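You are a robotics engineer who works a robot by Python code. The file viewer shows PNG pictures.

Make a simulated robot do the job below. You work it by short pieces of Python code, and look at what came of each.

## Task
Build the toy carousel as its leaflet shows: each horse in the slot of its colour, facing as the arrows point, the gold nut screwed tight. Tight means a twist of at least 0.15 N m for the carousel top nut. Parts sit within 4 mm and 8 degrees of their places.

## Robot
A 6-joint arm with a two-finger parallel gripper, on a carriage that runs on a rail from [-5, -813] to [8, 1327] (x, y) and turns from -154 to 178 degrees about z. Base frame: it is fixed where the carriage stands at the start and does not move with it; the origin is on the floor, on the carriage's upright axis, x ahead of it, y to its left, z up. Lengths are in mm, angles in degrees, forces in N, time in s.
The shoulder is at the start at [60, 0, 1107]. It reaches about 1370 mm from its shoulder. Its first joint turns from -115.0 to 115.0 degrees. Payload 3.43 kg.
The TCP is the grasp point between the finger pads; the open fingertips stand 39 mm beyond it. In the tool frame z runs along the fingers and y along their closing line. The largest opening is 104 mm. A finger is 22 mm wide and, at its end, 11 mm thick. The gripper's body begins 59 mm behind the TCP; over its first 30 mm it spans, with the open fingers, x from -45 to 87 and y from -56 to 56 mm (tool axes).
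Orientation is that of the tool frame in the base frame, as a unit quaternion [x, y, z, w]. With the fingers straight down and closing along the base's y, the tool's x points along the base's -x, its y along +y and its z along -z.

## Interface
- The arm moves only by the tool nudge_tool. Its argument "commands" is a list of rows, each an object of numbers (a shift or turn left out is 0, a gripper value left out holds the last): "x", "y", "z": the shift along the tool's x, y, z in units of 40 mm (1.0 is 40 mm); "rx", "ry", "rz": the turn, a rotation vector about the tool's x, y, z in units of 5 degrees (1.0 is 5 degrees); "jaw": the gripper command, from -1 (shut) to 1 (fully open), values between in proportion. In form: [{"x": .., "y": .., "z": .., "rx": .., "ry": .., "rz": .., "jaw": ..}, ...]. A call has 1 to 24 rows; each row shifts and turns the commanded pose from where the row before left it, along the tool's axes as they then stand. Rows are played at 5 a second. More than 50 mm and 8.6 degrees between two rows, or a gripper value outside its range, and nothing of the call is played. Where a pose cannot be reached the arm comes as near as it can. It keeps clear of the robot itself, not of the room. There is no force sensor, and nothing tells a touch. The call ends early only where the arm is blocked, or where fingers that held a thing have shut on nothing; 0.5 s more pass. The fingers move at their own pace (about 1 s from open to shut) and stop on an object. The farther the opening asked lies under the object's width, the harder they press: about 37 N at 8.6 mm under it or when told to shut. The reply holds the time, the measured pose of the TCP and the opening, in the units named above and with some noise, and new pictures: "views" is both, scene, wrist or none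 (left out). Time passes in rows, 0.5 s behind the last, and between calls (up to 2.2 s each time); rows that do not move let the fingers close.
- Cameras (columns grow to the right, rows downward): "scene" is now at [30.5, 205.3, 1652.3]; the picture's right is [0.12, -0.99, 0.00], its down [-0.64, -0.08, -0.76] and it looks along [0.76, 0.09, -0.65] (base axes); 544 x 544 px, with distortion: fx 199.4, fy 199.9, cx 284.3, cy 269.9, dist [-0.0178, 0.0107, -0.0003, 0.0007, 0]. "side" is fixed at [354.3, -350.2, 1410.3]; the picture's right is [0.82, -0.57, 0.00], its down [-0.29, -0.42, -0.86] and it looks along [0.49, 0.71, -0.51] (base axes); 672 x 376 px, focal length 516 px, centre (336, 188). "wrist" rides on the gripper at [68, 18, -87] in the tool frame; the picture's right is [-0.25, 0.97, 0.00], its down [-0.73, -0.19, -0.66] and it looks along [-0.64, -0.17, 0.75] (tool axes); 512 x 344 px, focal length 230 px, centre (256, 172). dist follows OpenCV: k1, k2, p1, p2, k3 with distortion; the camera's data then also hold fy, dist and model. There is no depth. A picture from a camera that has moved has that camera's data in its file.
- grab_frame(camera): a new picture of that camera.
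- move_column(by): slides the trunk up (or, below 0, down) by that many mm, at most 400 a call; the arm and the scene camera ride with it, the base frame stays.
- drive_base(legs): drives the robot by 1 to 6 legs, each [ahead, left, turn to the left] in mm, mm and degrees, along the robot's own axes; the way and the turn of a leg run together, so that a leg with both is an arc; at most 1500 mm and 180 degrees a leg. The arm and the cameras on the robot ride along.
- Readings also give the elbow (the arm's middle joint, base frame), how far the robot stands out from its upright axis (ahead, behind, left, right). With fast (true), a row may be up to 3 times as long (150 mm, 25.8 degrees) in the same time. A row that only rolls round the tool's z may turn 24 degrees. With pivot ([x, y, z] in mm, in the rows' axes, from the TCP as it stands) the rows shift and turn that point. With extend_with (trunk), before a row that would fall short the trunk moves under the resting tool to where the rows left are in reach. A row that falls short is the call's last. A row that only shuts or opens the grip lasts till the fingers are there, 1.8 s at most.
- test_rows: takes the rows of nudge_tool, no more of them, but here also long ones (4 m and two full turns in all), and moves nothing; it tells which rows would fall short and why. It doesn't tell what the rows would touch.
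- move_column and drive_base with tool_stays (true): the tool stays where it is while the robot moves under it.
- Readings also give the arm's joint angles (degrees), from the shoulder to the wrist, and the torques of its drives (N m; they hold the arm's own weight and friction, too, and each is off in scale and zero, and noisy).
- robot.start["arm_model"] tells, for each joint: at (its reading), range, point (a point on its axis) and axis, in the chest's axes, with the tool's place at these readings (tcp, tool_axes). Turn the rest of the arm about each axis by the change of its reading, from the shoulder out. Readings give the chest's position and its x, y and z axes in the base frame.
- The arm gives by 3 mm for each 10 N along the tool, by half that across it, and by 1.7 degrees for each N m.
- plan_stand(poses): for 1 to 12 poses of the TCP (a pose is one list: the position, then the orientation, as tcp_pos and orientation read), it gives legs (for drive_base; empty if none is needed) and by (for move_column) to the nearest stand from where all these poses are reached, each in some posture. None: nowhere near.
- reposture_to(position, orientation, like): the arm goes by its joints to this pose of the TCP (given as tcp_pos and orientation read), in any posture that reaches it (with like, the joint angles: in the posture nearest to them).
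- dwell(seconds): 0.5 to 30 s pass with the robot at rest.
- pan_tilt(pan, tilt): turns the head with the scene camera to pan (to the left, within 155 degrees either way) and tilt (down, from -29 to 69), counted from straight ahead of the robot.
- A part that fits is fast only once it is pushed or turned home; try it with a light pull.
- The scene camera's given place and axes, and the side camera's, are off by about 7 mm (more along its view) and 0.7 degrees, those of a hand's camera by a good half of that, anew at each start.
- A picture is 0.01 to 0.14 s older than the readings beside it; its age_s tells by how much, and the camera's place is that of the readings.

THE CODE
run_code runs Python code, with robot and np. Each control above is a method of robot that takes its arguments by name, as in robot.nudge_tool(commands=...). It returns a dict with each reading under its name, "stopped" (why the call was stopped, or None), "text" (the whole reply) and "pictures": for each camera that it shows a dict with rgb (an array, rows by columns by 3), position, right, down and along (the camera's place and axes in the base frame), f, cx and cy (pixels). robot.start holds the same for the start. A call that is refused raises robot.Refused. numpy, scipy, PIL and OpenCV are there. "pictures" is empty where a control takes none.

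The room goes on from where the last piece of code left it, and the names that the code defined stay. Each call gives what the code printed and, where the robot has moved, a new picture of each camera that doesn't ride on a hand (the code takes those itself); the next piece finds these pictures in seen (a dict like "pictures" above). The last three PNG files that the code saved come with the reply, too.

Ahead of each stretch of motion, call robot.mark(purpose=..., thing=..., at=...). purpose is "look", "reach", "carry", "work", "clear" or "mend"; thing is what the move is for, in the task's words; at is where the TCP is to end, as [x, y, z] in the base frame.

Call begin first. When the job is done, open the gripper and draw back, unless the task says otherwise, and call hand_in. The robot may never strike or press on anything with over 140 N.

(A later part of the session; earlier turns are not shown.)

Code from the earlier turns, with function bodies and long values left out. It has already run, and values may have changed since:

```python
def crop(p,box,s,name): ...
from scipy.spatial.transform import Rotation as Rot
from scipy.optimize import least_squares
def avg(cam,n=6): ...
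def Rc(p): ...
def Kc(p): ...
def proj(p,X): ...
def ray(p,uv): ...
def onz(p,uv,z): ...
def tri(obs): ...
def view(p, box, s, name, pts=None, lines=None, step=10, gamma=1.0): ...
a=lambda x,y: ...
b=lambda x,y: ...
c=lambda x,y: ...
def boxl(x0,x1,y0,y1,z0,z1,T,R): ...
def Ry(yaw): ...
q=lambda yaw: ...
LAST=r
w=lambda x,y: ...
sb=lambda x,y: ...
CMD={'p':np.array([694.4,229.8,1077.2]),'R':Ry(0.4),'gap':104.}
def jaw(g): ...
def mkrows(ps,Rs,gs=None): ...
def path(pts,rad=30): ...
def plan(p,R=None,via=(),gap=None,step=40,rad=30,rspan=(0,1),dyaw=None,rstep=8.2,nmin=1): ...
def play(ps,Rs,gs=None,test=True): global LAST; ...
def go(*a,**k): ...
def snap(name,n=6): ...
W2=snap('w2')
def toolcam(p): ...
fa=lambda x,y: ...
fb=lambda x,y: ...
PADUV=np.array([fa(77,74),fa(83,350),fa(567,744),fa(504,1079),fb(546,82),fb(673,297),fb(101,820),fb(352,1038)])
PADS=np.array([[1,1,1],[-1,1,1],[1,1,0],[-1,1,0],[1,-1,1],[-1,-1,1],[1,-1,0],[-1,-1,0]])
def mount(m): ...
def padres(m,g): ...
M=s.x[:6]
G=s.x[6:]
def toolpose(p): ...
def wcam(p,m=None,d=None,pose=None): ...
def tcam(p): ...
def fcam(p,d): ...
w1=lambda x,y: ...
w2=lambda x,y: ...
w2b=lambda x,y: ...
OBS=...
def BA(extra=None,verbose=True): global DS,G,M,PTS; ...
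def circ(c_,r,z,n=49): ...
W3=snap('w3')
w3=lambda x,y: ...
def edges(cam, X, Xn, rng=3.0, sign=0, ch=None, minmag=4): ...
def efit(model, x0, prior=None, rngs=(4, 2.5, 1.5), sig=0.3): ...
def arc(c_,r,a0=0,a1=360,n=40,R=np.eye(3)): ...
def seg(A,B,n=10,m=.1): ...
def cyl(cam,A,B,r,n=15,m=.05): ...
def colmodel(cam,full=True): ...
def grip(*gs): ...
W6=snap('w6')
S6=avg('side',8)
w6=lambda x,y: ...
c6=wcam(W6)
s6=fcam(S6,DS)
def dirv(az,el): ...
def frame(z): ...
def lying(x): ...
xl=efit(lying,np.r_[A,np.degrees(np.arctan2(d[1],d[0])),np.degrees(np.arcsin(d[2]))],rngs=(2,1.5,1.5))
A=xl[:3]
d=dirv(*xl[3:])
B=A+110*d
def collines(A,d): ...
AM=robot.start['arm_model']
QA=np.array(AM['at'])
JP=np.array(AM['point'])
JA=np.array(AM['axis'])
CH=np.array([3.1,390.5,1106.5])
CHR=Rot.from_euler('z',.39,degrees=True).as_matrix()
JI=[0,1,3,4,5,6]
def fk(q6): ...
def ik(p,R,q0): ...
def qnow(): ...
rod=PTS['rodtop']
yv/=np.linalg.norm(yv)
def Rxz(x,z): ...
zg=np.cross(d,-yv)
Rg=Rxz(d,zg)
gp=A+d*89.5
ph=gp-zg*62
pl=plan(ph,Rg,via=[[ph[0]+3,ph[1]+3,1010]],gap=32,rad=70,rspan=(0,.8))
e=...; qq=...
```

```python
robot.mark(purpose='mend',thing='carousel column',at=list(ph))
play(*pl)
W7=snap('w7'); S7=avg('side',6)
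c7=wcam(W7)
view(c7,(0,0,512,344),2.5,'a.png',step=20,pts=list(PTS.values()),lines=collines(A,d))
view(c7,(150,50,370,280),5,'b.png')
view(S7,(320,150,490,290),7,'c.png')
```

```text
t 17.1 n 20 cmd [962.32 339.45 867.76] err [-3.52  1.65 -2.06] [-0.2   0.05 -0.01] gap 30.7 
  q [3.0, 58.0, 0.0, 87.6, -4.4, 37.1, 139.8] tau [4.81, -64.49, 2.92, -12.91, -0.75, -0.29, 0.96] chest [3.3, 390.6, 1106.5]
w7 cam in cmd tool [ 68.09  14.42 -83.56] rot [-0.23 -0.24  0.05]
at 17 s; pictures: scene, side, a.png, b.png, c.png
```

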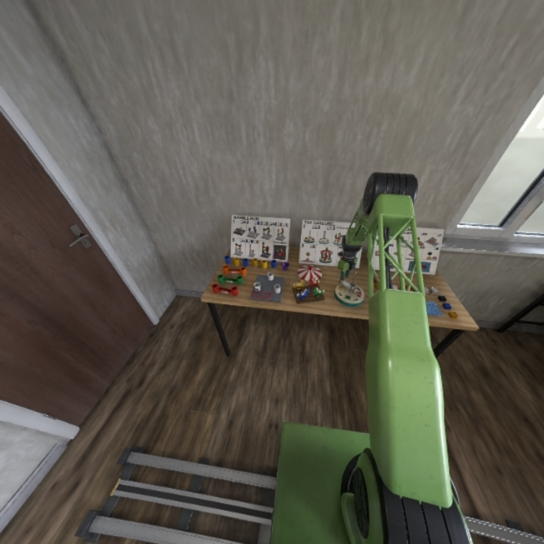

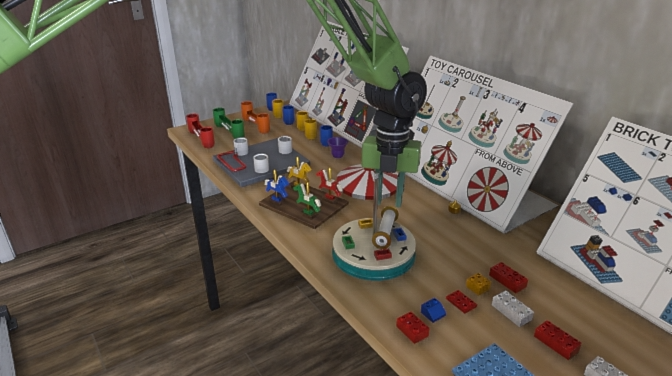

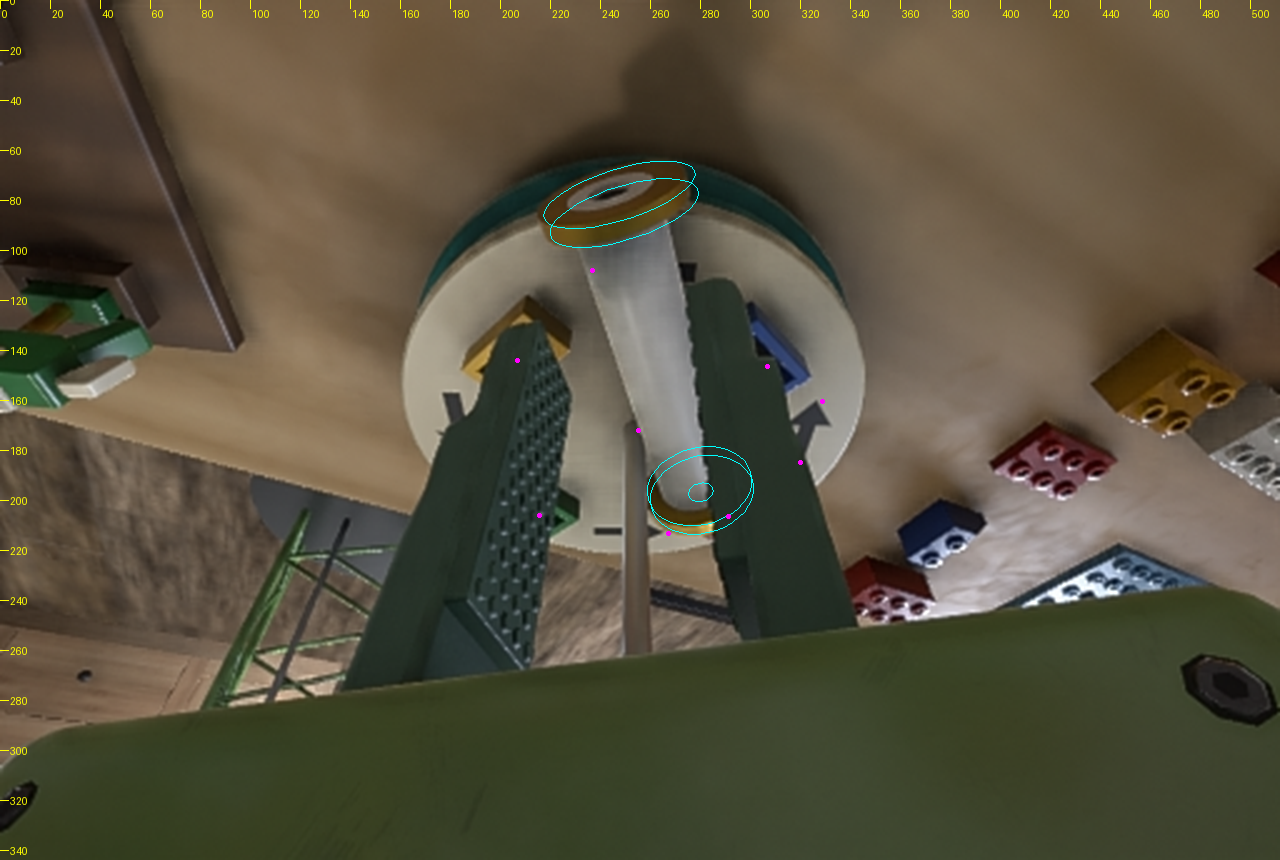

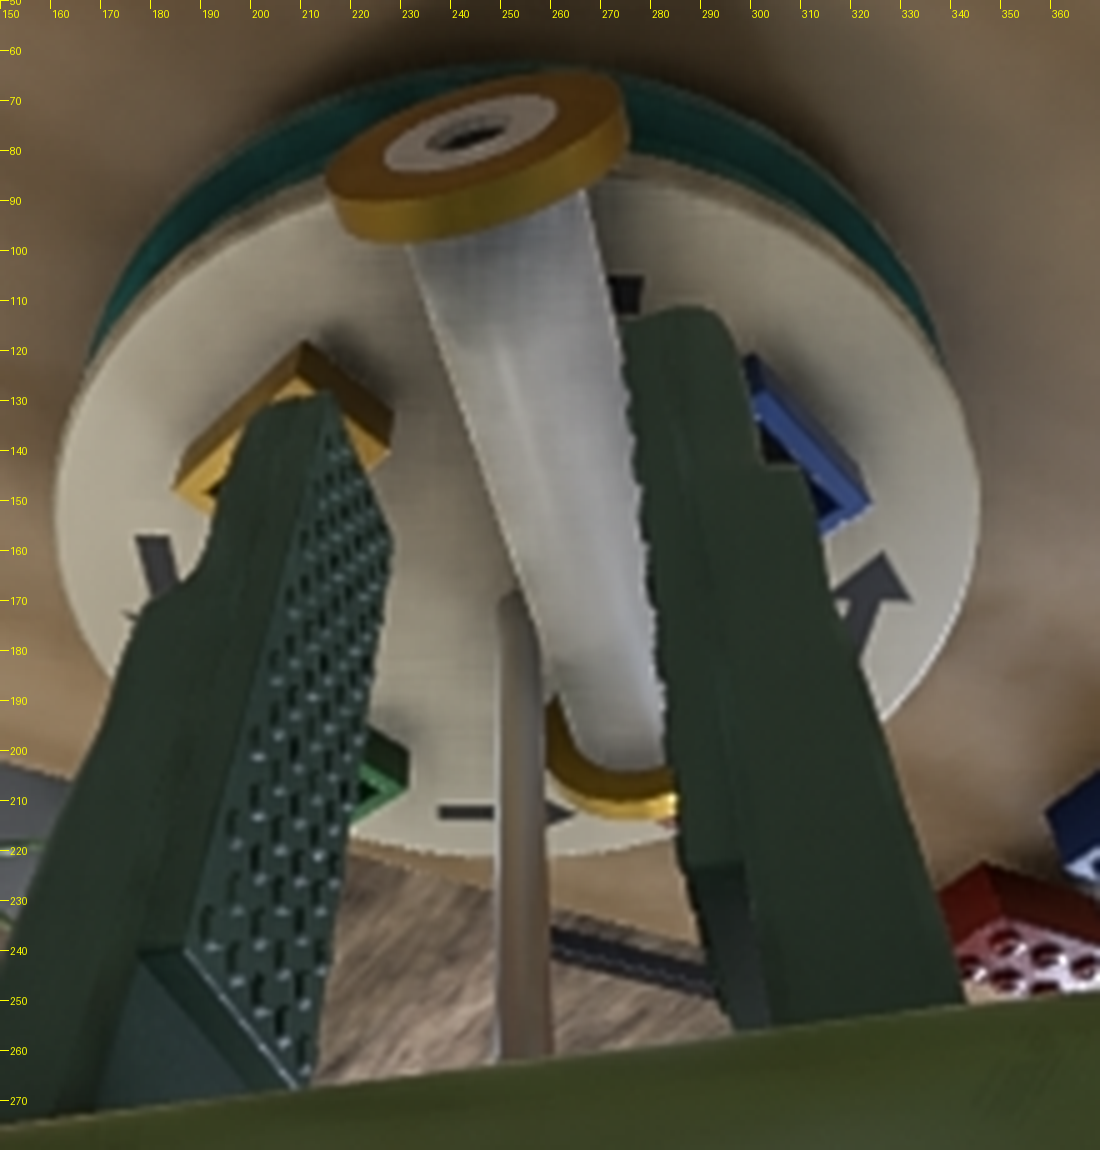

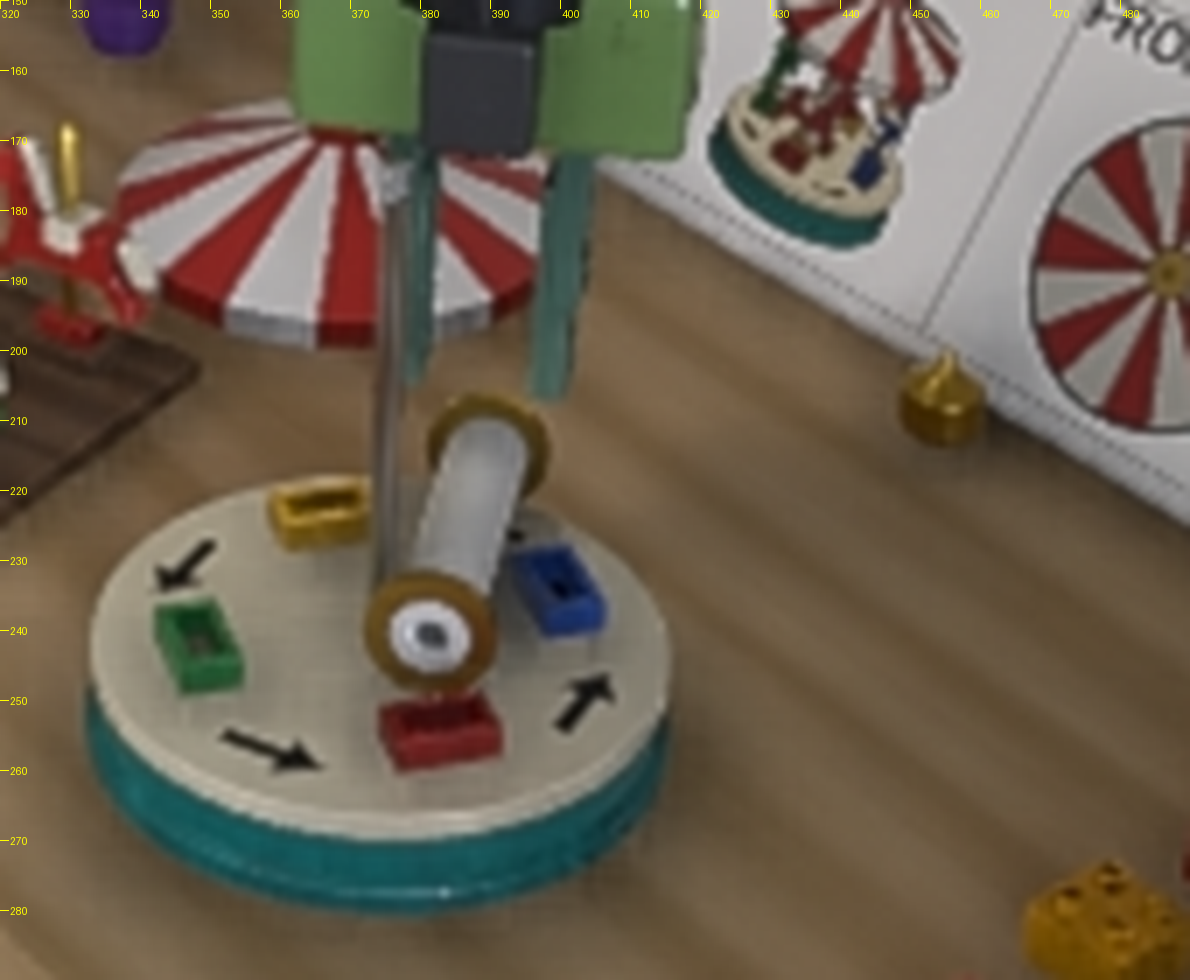

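```python
c2=wcam(W2)
SL=['sy','sg','sr','sb']
def slotframe(D,i):
    an=np.radians(D[3]+90*i); er=np.array([np.cos(an),np.sin(an),0]); et=np.array([-er[1],er[0],0])
    return np.array(D[:3])+er*D[4],er,et
def rect(c_,er,et,hl,hw): return [c_+et*sl*hl+er*sw*hw for sl,sw in [(1,1),(-1,1),(-1,-1),(1,-1),(1,1)]]
def slotedges(cam,D,i,inner=True,outer=True):
    c_,er,et=slotframe(D,i); up=np.array([0,0,D[5]]); o=[]
    ri=rect(c_+up,er,et,D[8],D[9]); ro=rect(c_,er,et,D[6],D[7])
    for k,nrm in enumerate([er,-et,-er,et]):
        n=8 if k%2==0 else 4
        if inner: o.append((cam,*seg(ri[k],ri[k+1],n,.2)))
        h=up*(0 if (cam['position']-ro[k])@nrm>0 else 1)
        if outer: o.append((cam,*seg(ro[k]+h,ro[k+1]+h,n,.2)))
    return o
def deckm(D):
    o=[]
    for cam in (c2,c6):
        for i in (0,2,3): o+=slotedges(cam,D,i)
        o.append((cam,*arc(D[:3],D[10],-110,110,60)))
    return o
rb=PTS['rodbot']
D=efit(deckm,[*rb,69.2,54,10,17,9,13,5,82],prior=lambda x:[(x[2]-794.6)/.2,(x[5]-10)/.3],rngs=(3,1.5,1))
def decklines(D):
    L=[circ(D,D[10],D[2],100),circ(D,4,D[2]),circ(D,4,D[2]+154)]
    for i in range(4):
        c_,er,et=slotframe(D,i); up=np.array([0,0,D[5]])
        L+=[np.array(rect(c_+up,er,et,D[8],D[9])),np.array(rect(c_+up,er,et,D[6],D[7])),np.array(rect(c_,er,et,D[6],D[7]))]
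    return L
w7=lambda x,y:(150+x/5,50+y/5)
OBS['arr1']['w7']=w7(885,549); OBS['arr0']['w7']=w7(578,814)
OBS['arr0t']={'w7':w7(438,813),'w1':w1(318,120),'S':a(224,734)}
OBS['arr3t']={'w7':w7(152,536),'w6':w6(822,104),'S':a(213,543),'w2':w2(1037,55)}
OBS['syc']={'w7':w7(391,449),'w2':w2(863,449),'w6':w6(724,386)}
OBS['sbc']={'w7':w7(872,503),'w2':w2(425,709),'w6':w6(424,579)}
OBS['syc2']={'w7':w7(173,487),'w2':w2(1053,231),'w6':w6(842,230)}
BA(verbose=False); print(PTS['rodbot'],PTS['rodtop'])
c7=wcam(W7); t7=tcam(W7)
def colx(cam):
    def f(x):
        dd=dirv(x[3],x[4]); Bq=x[:3]; Fr=frame(dd)
        cy_=cyl(cam,Bq-dd*25,Bq-dd*95,x[6]); cy2=cyl(cam,Bq-dd*15,Bq-dd*27,x[6])
        return [(cam,*arc(Bq,x[5],R=Fr)),cy_[0],cy_[1],cy2[0],cy2[1],(cam,*arc(Bq-dd*x[7],x[6],40,150,R=Fr)),(cam,*arc(Bq,x[8],200,340,R=Fr)),(cam,*arc(Bq-dd*x[9],x[8],20,160,R=Fr))]
    return f
Bt=(B-c7['t'])@c7['Rt']; print('pred',Bt,d@c7['Rt'])
m7=lambda x:[m for i,m in enumerate(colx(t7)(x)) if not(i in(1,2) and m[1][0,1]>x[1])]
x7=efit(m7,np.r_[Bt+[0,-1.5,0],0,0,11.1,12.1,105.5,19,5],prior=lambda x:[(x[5]-11.1)/.05,(x[6]-12.1)/.05,(x[7]-105.3)/.5,(x[8]-19)/.05,x[4]/.5])
view(t7,(150,50,370,280),5,'a.png',lines=[m[1] for m in m7(x7)])
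view(c7,(150,50,370,280),5,'b.png',lines=decklines(np.r_[PTS['rodbot'],D[3:]]))
```

```text
fit [896.19 305.06 794.72  69.39  53.68  11.21  14.85   8.87  11.26   5.22  82.22] +- [0.08 0.04 0.23 0.05 0.07 0.36 0.09 0.08 0.07 0.05 0.08] n 390 med 0.14
M [-1.45  2.49  1.88 -0.03  0.42 -0.15] +- [0.51 0.28 1.   0.08 0.1  0.09] G [ 10.54  52.92  38.65 -30.73] DS [-2.08  2.93  0.83  0.34  0.2  -0.1 ] rms 0.5219569288496464
w1 [-0.4  -0.03 -0.1  -0.07  0.05 -0.05] tool-cmd [-0.22  0.44 -0.07] maxres 0.46906914040238235
w2 [-0.24  0.26 -0.27  0.    0.02  0.08] tool-cmd [-1.89  0.22  2.01] maxres 0.2972485455115077
w3 [-0.08 -0.01 -0.08  0.03  0.   -0.03] tool-cmd [1.78 1.   0.94] maxres 0.2680146695376209
w6 [ 0.46  0.31 -0.02  0.01 -0.07  0.02] tool-cmd [-0.41  0.11 -1.12] maxres 0.39826186420979326
w7 [ 0.29 -0.6   0.51 -0.02 -0.    0.03] tool-cmd [-2.93  1.4  -2.22] maxres 0.27588472052764246
[895.91 305.56 794.66] [895.92 305.47 948.8 ]
pred [21.91  2.73 59.62] [ 1. -0. -0.]
fit [ 22.37   1.47  60.45  -0.17   0.17  11.08  12.18 105.28  18.99   7.35] +- [0.16 0.08 0.48 0.07 0.12 0.05 0.05 0.42 0.05 0.1 ] n 161 med 0.1
at 17 s; pictures: a.png, b.png
```

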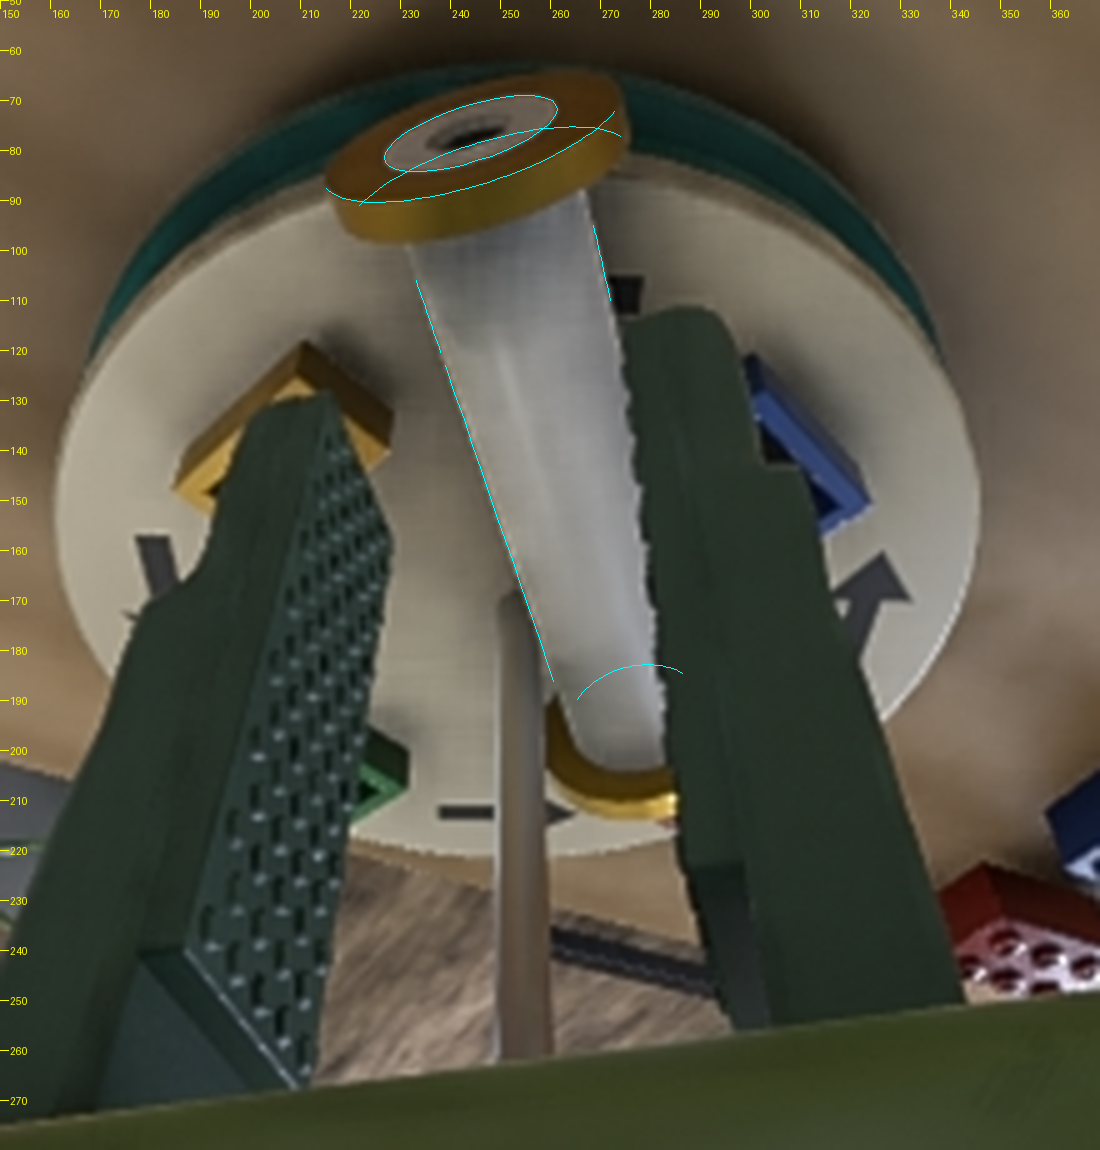

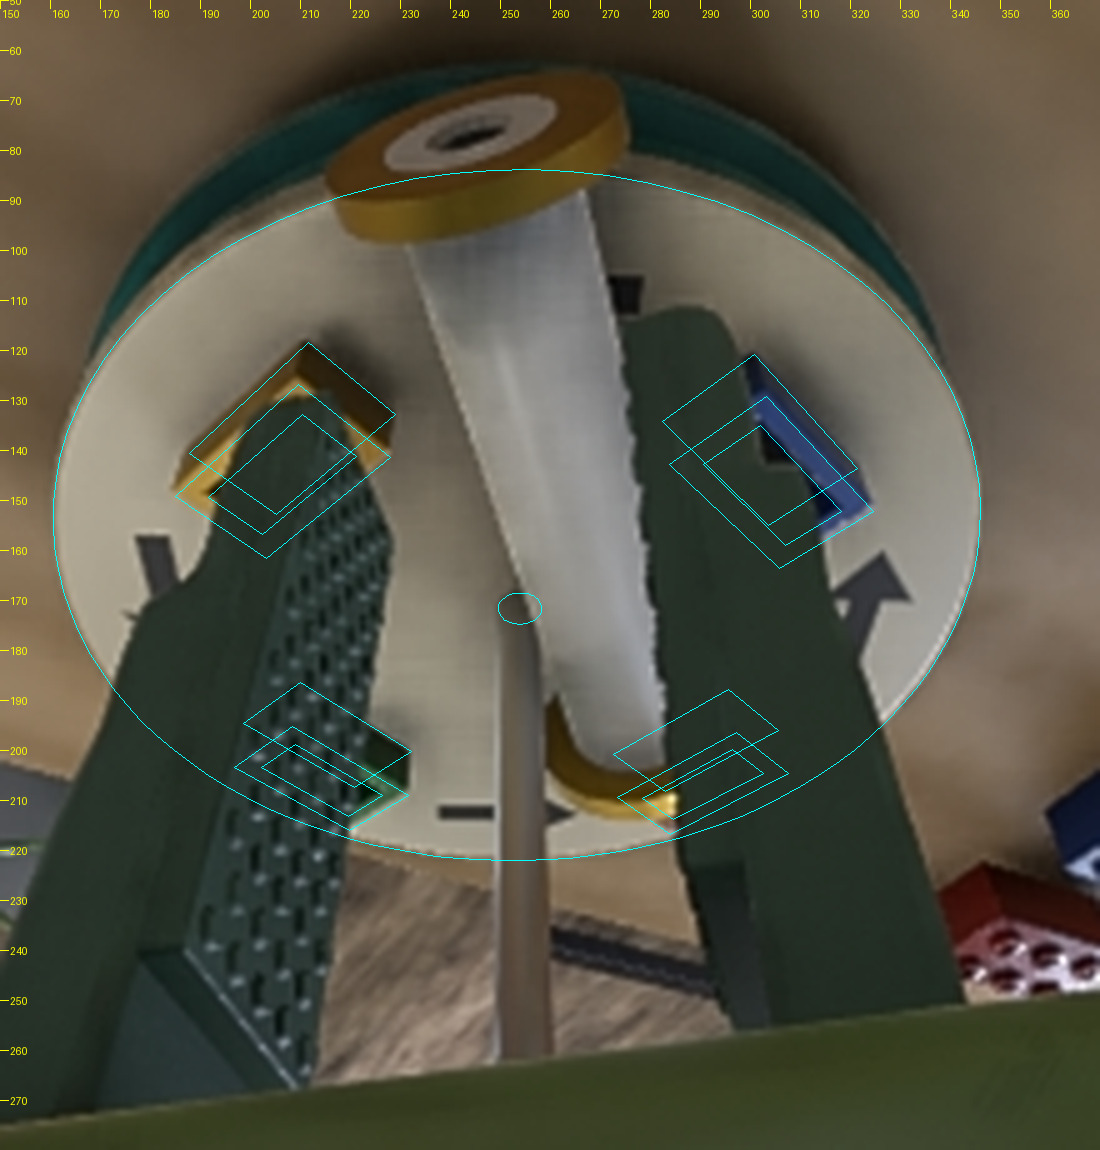

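```python
def colx(cam):
    def f(x):
        dd=dirv(x[3],x[4]); Bq=x[:3]; Fr=frame(dd)
        cy_=[m for m in cyl(cam,Bq-dd*25,Bq-dd*95,x[6]) if m[1][0,1]<x[1]]; cy2=cyl(cam,Bq-dd*15,Bq-dd*27,x[6])
        return [(cam,*arc(Bq,x[5],R=Fr)),cy_[0],cy2[0],cy2[1],(cam,*arc(Bq-dd*x[7],x[6],200,290,R=Fr)),(cam,*arc(Bq,x[8],20,160,R=Fr)),(cam,*arc(Bq-dd*x[9],x[8],200,340,R=Fr))]
    return f
m7=colx(t7)
x7=efit(m7,np.r_[x7[:9],5],prior=lambda x:[(x[5]-11.1)/.1,(x[6]-12.1)/.1,(x[7]-105.3)/.5,(x[8]-19)/.2,x[4]/.5])
D[:3]=PTS['rodbot']
for i in (0,3):
    c_,er,et=slotframe(D,i); print((np.array(rect(c_+[0,0,11],er,et,D[6],D[7]))[:4]-c7['t'])@c7['Rt'])
print('deck under tip',(np.r_[gp[:2],D[2]]-c7['t'])@c7['Rt'])
dv=np.array([x7[0]-21.3,x7[1]+.2,x7[2]-30.8]); print(dv)
assert abs(dv[2]-29.6)<1.5 and abs(dv[0])<3 and abs(dv[1])<3
tg=CMD['p']+CMD['R']@dv
robot.mark(purpose='mend',thing='carousel column',at=list(tg))
go(tg,via=[CMD['p']+CMD['R']@(dv*[1,1,.3])],step=12,rad=3)
W8=snap('w8'); S8=avg('side',6)
t8=tcam(W8); x8=x7.copy(); x8[:3]-=dv
view(t8,(130,50,390,280),4.5,'a.png',lines=[m[1] for m in colx(t8)(x8)])
view(S8,(320,150,490,290),7,'c.png')
```

```text
fit [ 22.92   1.73  58.7   -0.12  -0.04  10.91  12.07 106.14  18.91   4.85] +- [0.34 0.15 1.11 0.06 0.15 0.1  0.09 0.89 0.16 0.1 ] n 209 med 0.08
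[[-18.98 -58.17  60.98]
 [ -4.98 -31.98  60.19]
 [-20.59 -23.61  61.23]
 [-34.59 -49.8   62.02]]
[[-24.47  32.58  61.72]
 [-50.61  46.6   63.46]
 [-58.97  30.96  63.94]
 [-32.83  16.94  62.19]]
deck under tip [ 2.13  2.68 70.9 ]
[ 1.62  1.93 27.9 ]
Traceback (most recent call last):
  File "code19", line 15, in <module>
    assert abs(dv[2]-29.6)<1.5 and abs(dv[0])<3 and abs(dv[1])<3
           ^^^^^^^^^^^^^^^^^^^^^^^^^^^^^^^^^^^^^^^^^^^^^^^^^^^^^
AssertionError
at 17 s; pictures: none, as the robot has not moved
```

```python
dv=np.array([1.3,1.9,28.7])
tg=CMD['p']+CMD['R']@dv
robot.mark(purpose='mend',thing='carousel column',at=list(tg))
go(tg,via=[CMD['p']+CMD['R']@(dv*[1,1,.25])],step=12,rad=3)
W8=snap('w8'); S8=avg('side',6)
t8=tcam(W8); x8=x7.copy(); x8[:3]-=dv
m8=lambda x:[m for i,m in enumerate(colx(t8)(x)) if i not in (2,3)]
x8=efit(m8,x8,prior=lambda x:np.r_[(x[5:]-x7[5:])/.02,x[4]/.5])
view(t8,(130,50,390,280),4.5,'a.png',lines=[m[1] for m in m8(x8)])
view(S8,(320,150,490,290),7,'c.png')
```

```text
t 18.4 n 4 cmd [963.26 337.74 839.03] err [-2.16 -1.74  0.37] [-0.3   0.01 -0.01] gap 30.7 
  q [3.2, 59.9, 0.0, 87.0, -4.6, 35.8, 139.8] tau [4.63, -64.03, 2.86, -11.96, -0.57, -0.33, 0.84] chest [3.0, 390.5, 1106.5]
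w8 cam in cmd tool [ 67.57  16.53 -87.06] rot [-0.29 -0.16  0.05]
fit [ 21.42  -2.    31.71  -0.14   0.06  10.92  12.06 106.14  18.9    4.85] +- [0.05 0.04 0.12 0.05 0.05 0.02 0.02 0.02 0.02 0.02] n 181 med 0.08
at 18 s; pictures: scene, side, a.png, c.png
```

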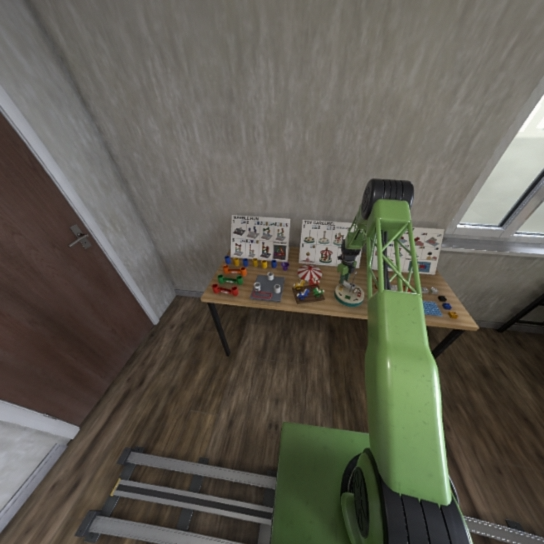

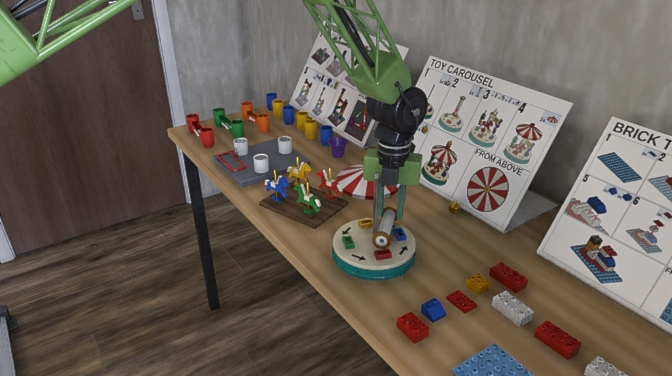

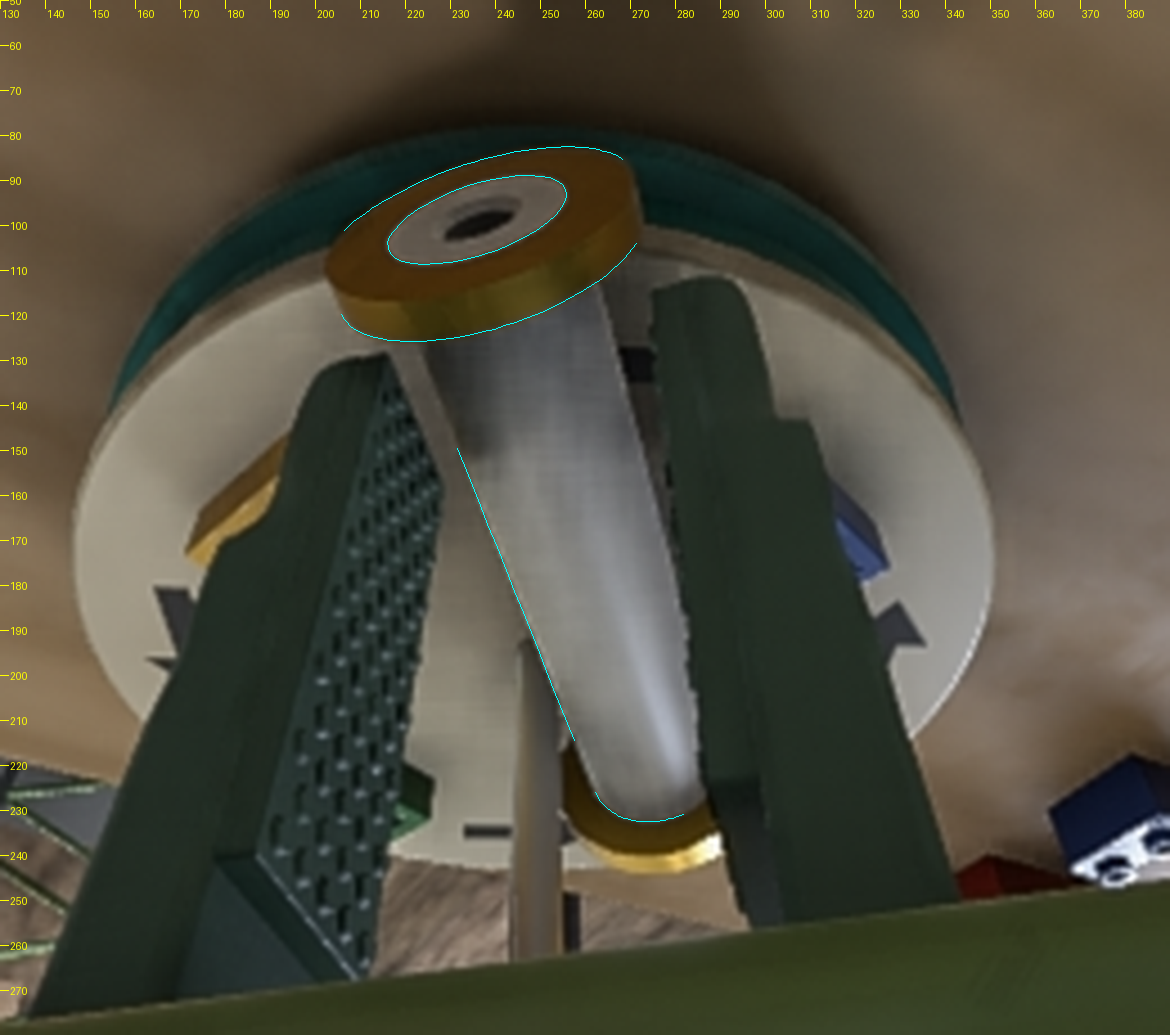

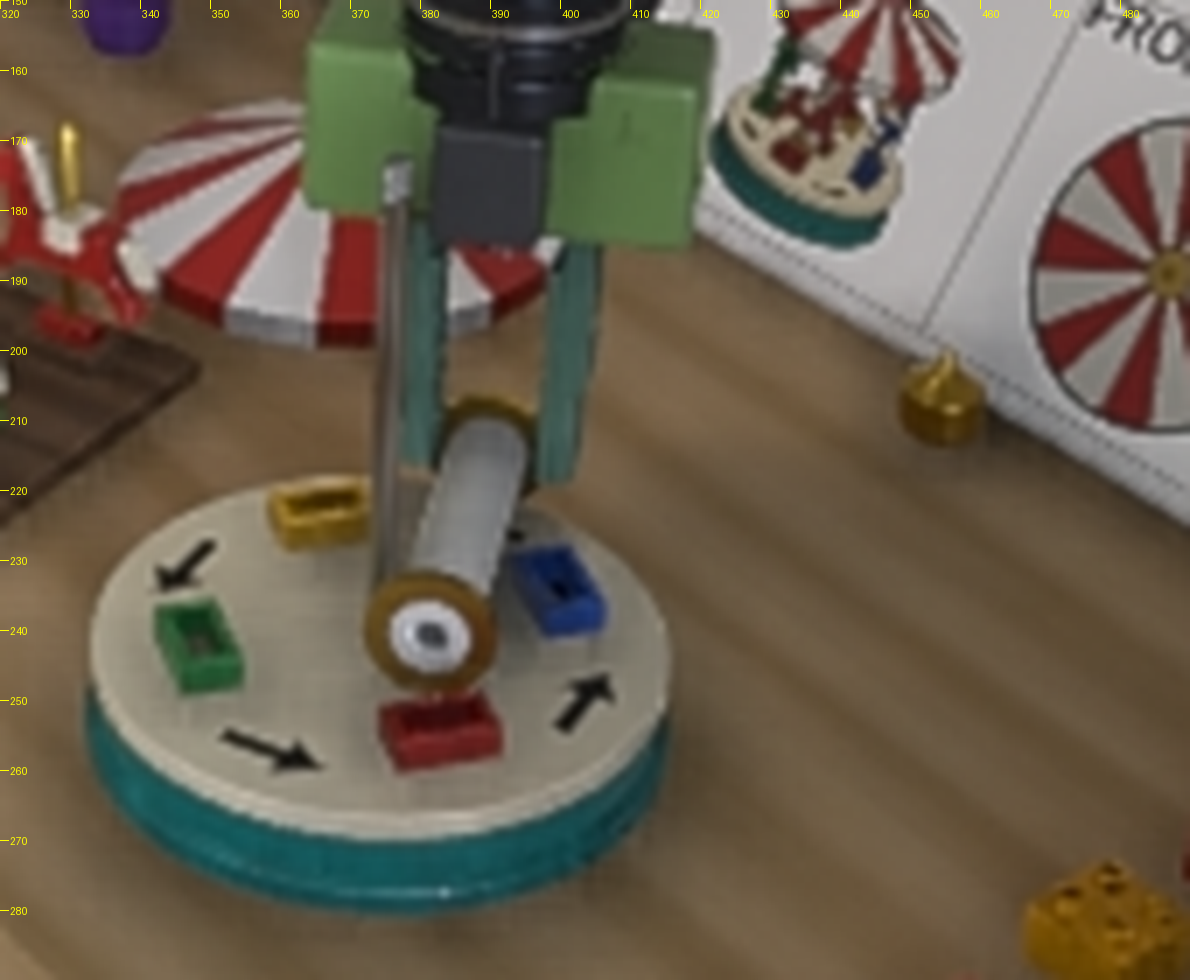

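```python
W8b=snap('w8b',3); t8=tcam(W8b)
x8=efit(m8,x8,prior=lambda x:np.r_[(x[5:]-x7[5:])/.02,x[4]/.5])
dv=np.array([0,x8[1]*.6,min(1.3,x8[2]-30.2)]); print(dv)
robot.mark(purpose='mend',thing='carousel column',at=list(CMD['p']+CMD['R']@dv))
tg=CMD['p']+CMD['R']@dv
play([tg,tg],[CMD['R']]*2,[None,14])
W9=snap('w9'); t8=tcam(W9); x9=x8.copy(); x9[1]=0; x9[2]-=dv[2]
x9=efit(m8,x9,prior=lambda x:np.r_[(x[5:]-x7[5:])/.02,x[4]/1.5])
view(t8,(130,50,390,280),4.5,'a.png',lines=[m[1] for m in m8(x9)])
```

```text
w8b cam in cmd tool [ 67.57  16.53 -87.06] rot [-0.29 -0.16  0.05]
fit [ 21.41  -2.01  31.73  -0.13   0.07  10.92  12.06 106.14  18.9    4.85] +- [0.05 0.04 0.12 0.05 0.05 0.02 0.02 0.02 0.02 0.02] n 181 med 0.08
[ 0.  -1.2  1.3]
t 19.0 n 2 cmd [962.41 338.6  837.74] err [-0.11 -0.7   0.06] [-0.3   0.01 -0.01] gap 13.6 
  q [3.1, 60.0, 0.0, 87.0, -4.6, 35.7, 139.8] tau [4.56, -64.51, 2.8, -12.62, -0.68, -0.08, 0.92] chest [3.1, 390.6, 1106.5]
w9 cam in cmd tool [ 68.33  15.78 -86.7 ] rot [-0.19 -0.22  0.04]
fit [ 20.57  -0.35  31.17   0.28  -0.06  10.9   12.07 106.14  18.9    4.86] +- [0.12 0.07 0.29 0.08 0.13 0.02 0.02 0.02 0.02 0.02] n 139 med 0.09
at 19 s; pictures: scene, side, a.png
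```

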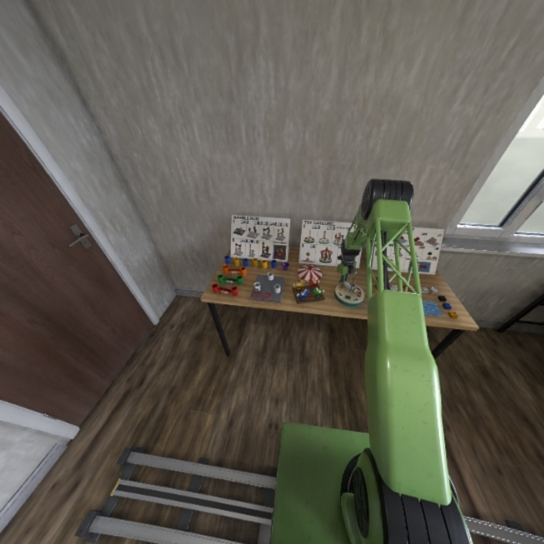

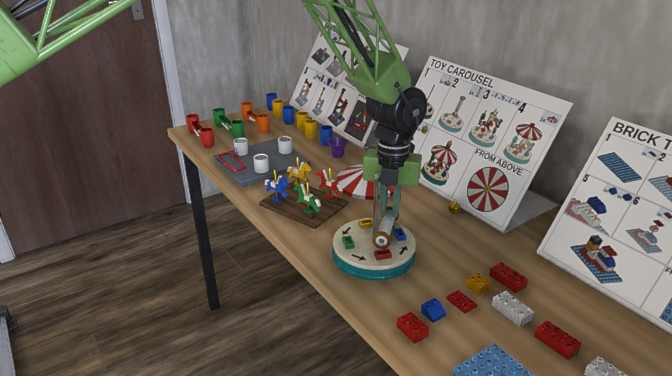

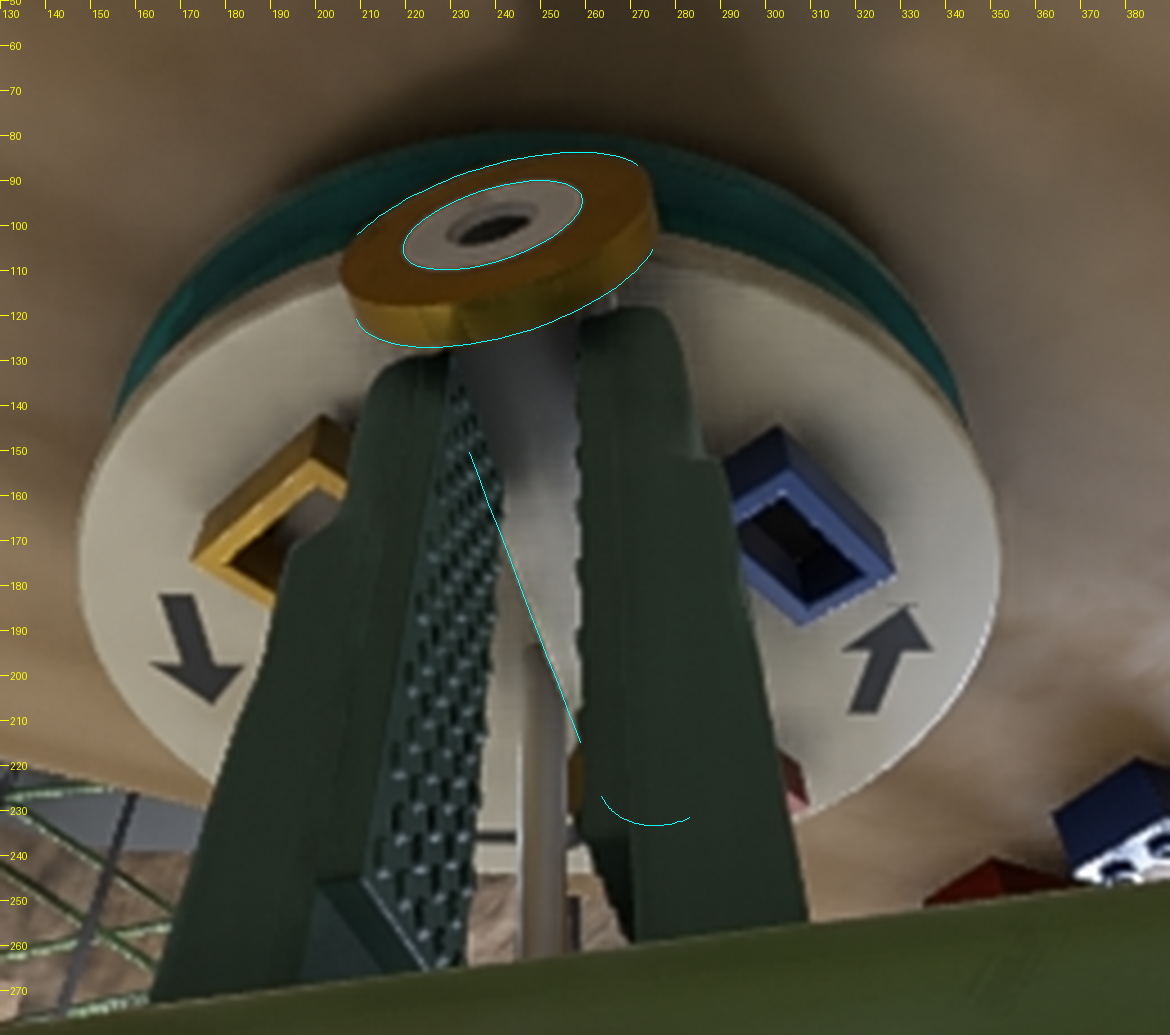

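```python
view(W3,(125,90,365,270),5,'a.png',gamma=.7)
view(W6,(160,100,320,280),6,'b.png',gamma=.7)
view(W9,(180,105,300,280),6,'c.png',gamma=.6)
```

```text
at 19 s; pictures: a.png, b.png, c.png
```

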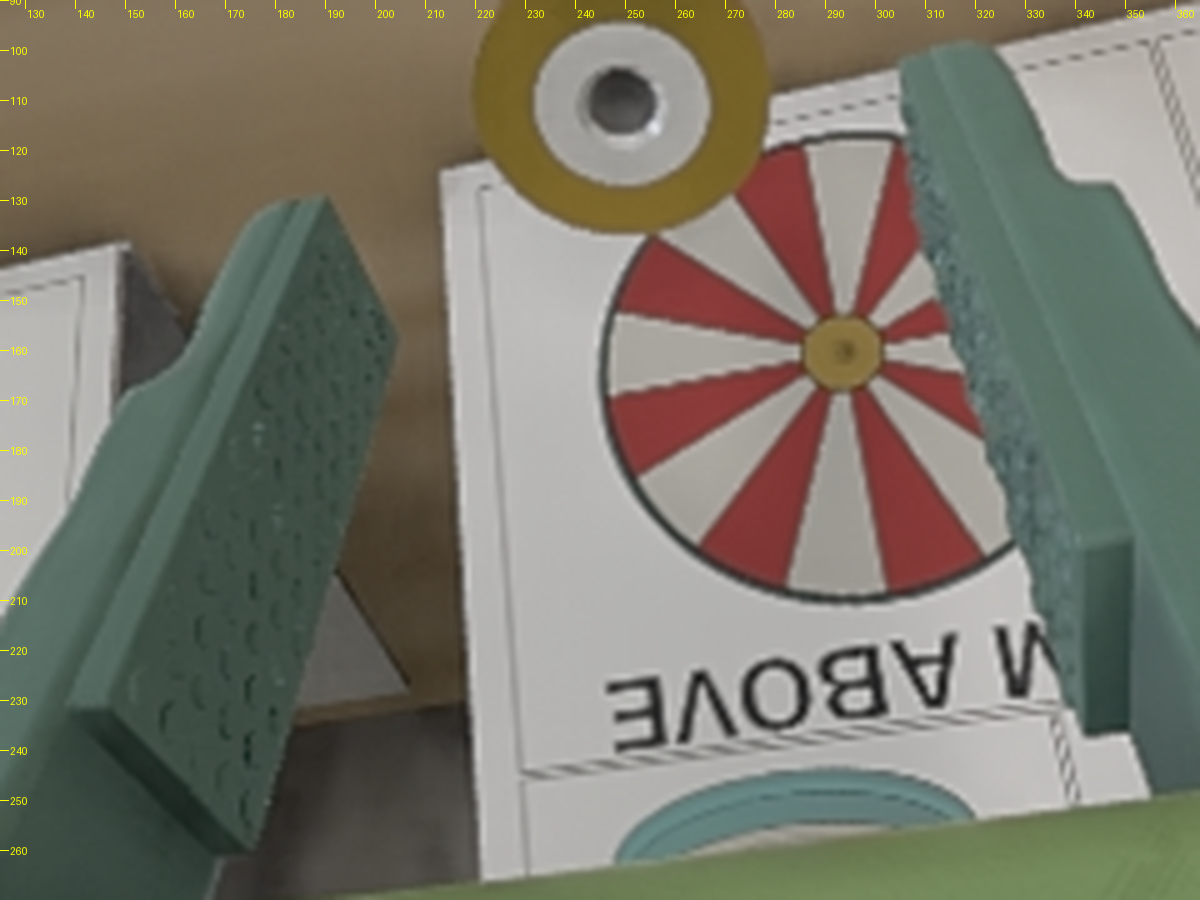

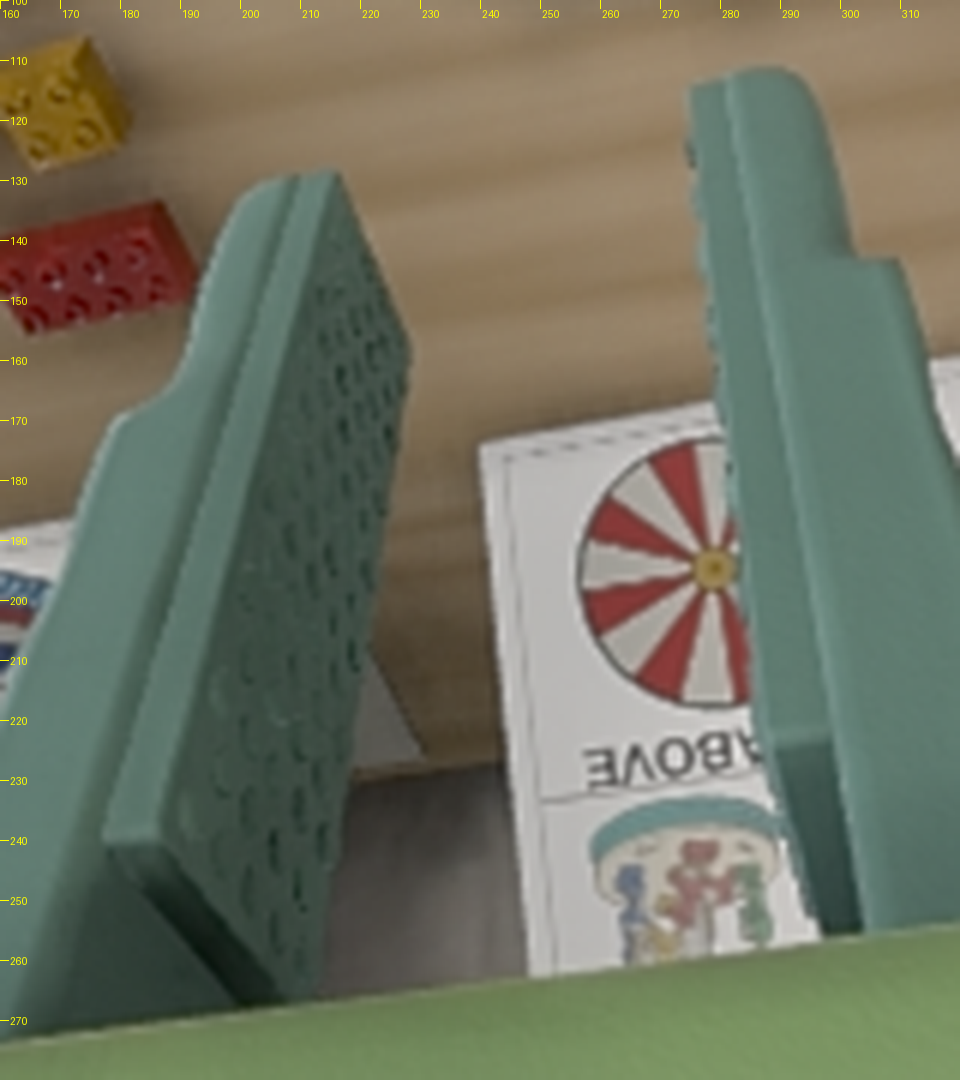

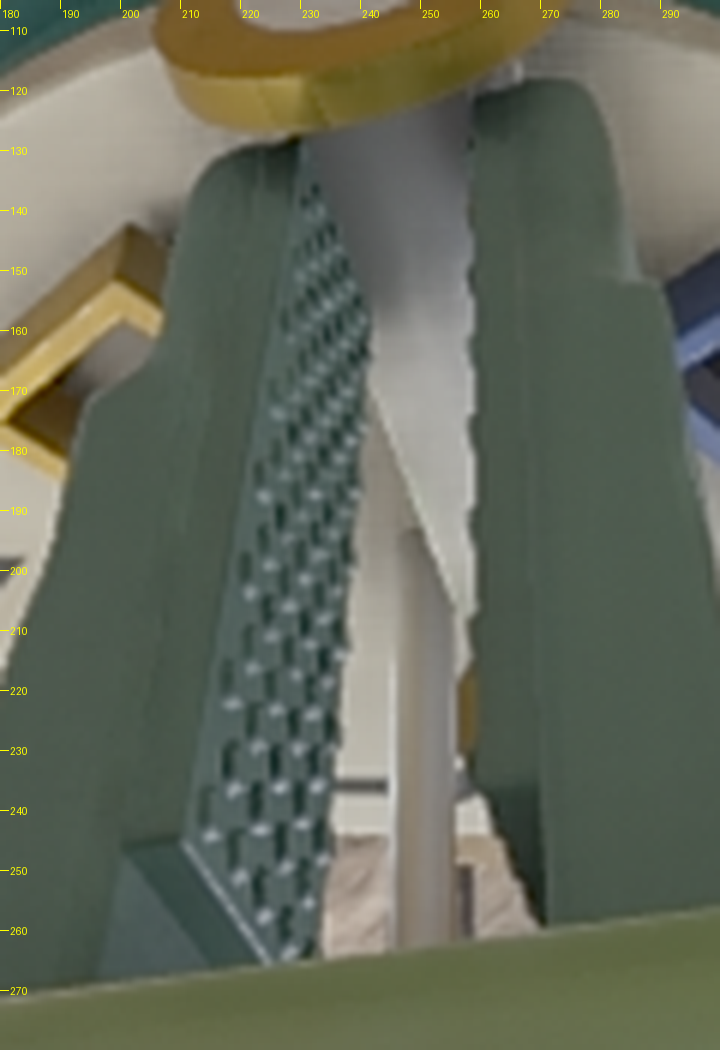

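```python
ga=lambda x,y:(125+x/5,90+y/5); gb=lambda x,y:(160+x/6,100+y/6); gc=lambda x,y:(180+x/6,105+y/6)
PO=[(104.1,*s_,*u) for s_,u in zip(PADS,PADUV)]
PO+=[(64.3,1,1,1,*ga(898,62)),(64.3,1,1,0,*ga(1081,548)),(64.3,-1,1,0,*ga(1084,738)),(64.3,1,-1,1,*ga(327,195)),(64.3,-1,-1,1,*ga(400,336)),(64.3,1,-1,0,*ga(107,706)),(64.3,-1,-1,0,*ga(254,852))]
PO+=[(30.7,1,1,1,*gb(689,86)),(30.7,1,1,0,*gb(768,744)),(30.7,1,-1,1,*gb(338,170)),(30.7,-1,-1,1,*gb(413,348)),(30.7,1,-1,0,*gb(160,839))]
PO+=[(13.6,1,1,1,*gc(471,93)),(13.6,1,1,0,*gc(476,785)),(13.6,1,-1,1,*gc(302,139)),(13.6,-1,-1,1,*gc(372,318)),(13.6,1,-1,0,*gc(184,839))]
PO=np.array(PO)
def padX(g,k): 
    return np.c_[PO[:,1]*g[0],PO[:,2]*(PO[:,0]/2+g[1]-52.05),np.where(PO[:,3],g[2],g[3])-k*(104.1-PO[:,0])]
def padres2(m,g,k): return np.r_[((proj(mount(m),padX(g,k))-PO[:,4:])/.4).ravel(),m[:3]/3,m[3:6]/.4,(g[0]-11)/1,(g[1]-52.3)/1,(g[2]-38.7)/.5]
s=least_squares(lambda x:padres2(x[:6],x[6:10],x[10]),np.r_[M,G,.2]); print(s.x,s.x[10],np.sqrt(np.diag(np.linalg.inv(s.jac.T@s.jac))),np.abs(s.fun).max())
KF=s.x[10]
padres=lambda m,g:padres2(m,g,KF)
BA(verbose=False); print(PTS['rodbot'],PTS['rodtop'])
tipz=lambda g:39-KF*(104.1-g)
print([(g,round(tipz(g),1)) for g in (104,64,37.4,31,24,13.6,5,0)])
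t8=tcam(W9)
for u in [(290,152),(283,143),(281,128),(309,252)]:
    d_=ray(t8,u); print(t8['position']+d_*(11-t8['position'][0])/d_[0])
t8=tcam(W8); x8=efit(m8,x8,prior=lambda x:np.r_[(x[5:]-[11,12.05,105.5,19,5])/[.1,.1,.5,.1,.2],x[4]/.5])
t8=tcam(W9); x9=efit(m8,x9,prior=lambda x:np.r_[(x[5:]-x8[5:])/.02,x[4]/.3,x[3]/.3])
```

```text
[ -1.49   2.93   2.1    0.08   0.39   0.03  10.51  52.89  38.64 -30.68   0.18] 0.18008969634434047 [0.2  0.16 0.61 0.06 0.11 0.08 0.06 0.07 0.49 0.54 0.  ] 3.2734579077733628
M [-1.49  2.78  2.02  0.03  0.41 -0.05] +- [0.19 0.13 0.58 0.05 0.09 0.07] G [ 10.52  52.88  38.66 -30.75] DS [-2.76  3.6   0.88  0.33  0.2  -0.17] rms 0.62108346108438
w1 [-0.44  0.21 -0.11 -0.04  0.05 -0.02] tool-cmd [-0.26  0.68 -0.08] maxres 0.4905793242567711
w2 [-0.28  0.3  -0.27  0.02  0.02  0.1 ] tool-cmd [-1.93  0.26  2.01] maxres 0.2976380218870247
w3 [-0.09 -0.23 -0.06  0.02  0.01 -0.03] tool-cmd [1.77 0.78 0.96] maxres 0.2773240623982929
w6 [ 0.47  0.38 -0.04  0.03 -0.06  0.03] tool-cmd [-0.4   0.18 -1.14] maxres 0.40597973534543286
w7 [ 0.38 -0.78  0.5  -0.03 -0.01  0.04] tool-cmd [-2.85  1.22 -2.22] maxres 0.2919821299207115
[895.96 305.54 794.6 ] [895.96 305.48 948.71]
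[(104, np.float64(39.0)), (64, np.float64(31.8)), (37.4, np.float64(27.0)), (31, np.float64(25.8)), (24, np.float64(24.6)), (13.6, np.float64(22.7)), (5, np.float64(21.2)), (0, np.float64(20.3))]
[ 11.    20.57 -10.11]
[11.   18.36 -2.81]
[11.   18.5   9.73]
[ 11.    20.68 -53.86]
fit [ 21.28  -1.98  32.09  -0.01   0.04  10.98  12.05 106.53  18.93   4.85] +- [0.25 0.14 0.65 0.07 0.13 0.07 0.08 0.76 0.11 0.08] n 181 med 0.07
fit [ 20.44  -0.32  31.53   0.41  -0.06  10.96  12.05 114.13  18.93   4.85] +- [0.12 0.07 0.29 0.08 0.12 0.03 0.02 0.71 0.02 0.02] n 146 med 0.1
at 19 s; pictures: none, as the robot has not moved
```

```python
z_=CMD['R'][:,2]; p0=CMD['p'].copy()
robot.mark(purpose='mend',thing='carousel column',at=list(p0+z_*15.5))
play([p0,p0+z_*6,p0+z_*12,p0+z_*15,p0+z_*15.5,p0+z_*15.5],[CMD['R']]*6,[31,None,None,None,None,14])
W10=snap('w10'); S10=avg('side',6); t8=tcam(W10); x10=x8.copy(); x10[:3]=[20.5,0,16]
m10=lambda x:[m for i,m in enumerate(colx(t8)(x)) if i not in (2,3)]
x10=efit(m10,x10,prior=lambda x:np.r_[(x[5:]-x8[5:])/.02,x[4]/1.5])
view(t8,(130,50,390,280),4.5,'a.png',lines=[m[1] for m in m10(x10)])
view(S10,(320,150,490,290),7,'c.png')
```

```text
t 21.0 n 6 cmd [961.71 337.99 822.27] err [-0.81  0.81 -0.87] [-0.2   0.05 -0.01] gap 22.4 
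  q [3.1, 61.0, 0.0, 86.9, -4.7, 34.7, 139.9] tau [4.25, -63.71, 2.78, -12.57, -0.65, -0.38, 0.9] chest [3.1, 390.6, 1106.5]
w10 cam in cmd tool [ 68.69  15.75 -85.4 ] rot [-0.26 -0.21 -0.01]
fit [ 20.29   0.28  14.97   0.39  -0.1   10.95  12.04 106.53  18.95   4.85] +- [0.06 0.04 0.13 0.05 0.06 0.03 0.02 0.02 0.03 0.02] n 171 med 0.08
at 21 s; pictures: scene, side, a.png, c.png
```

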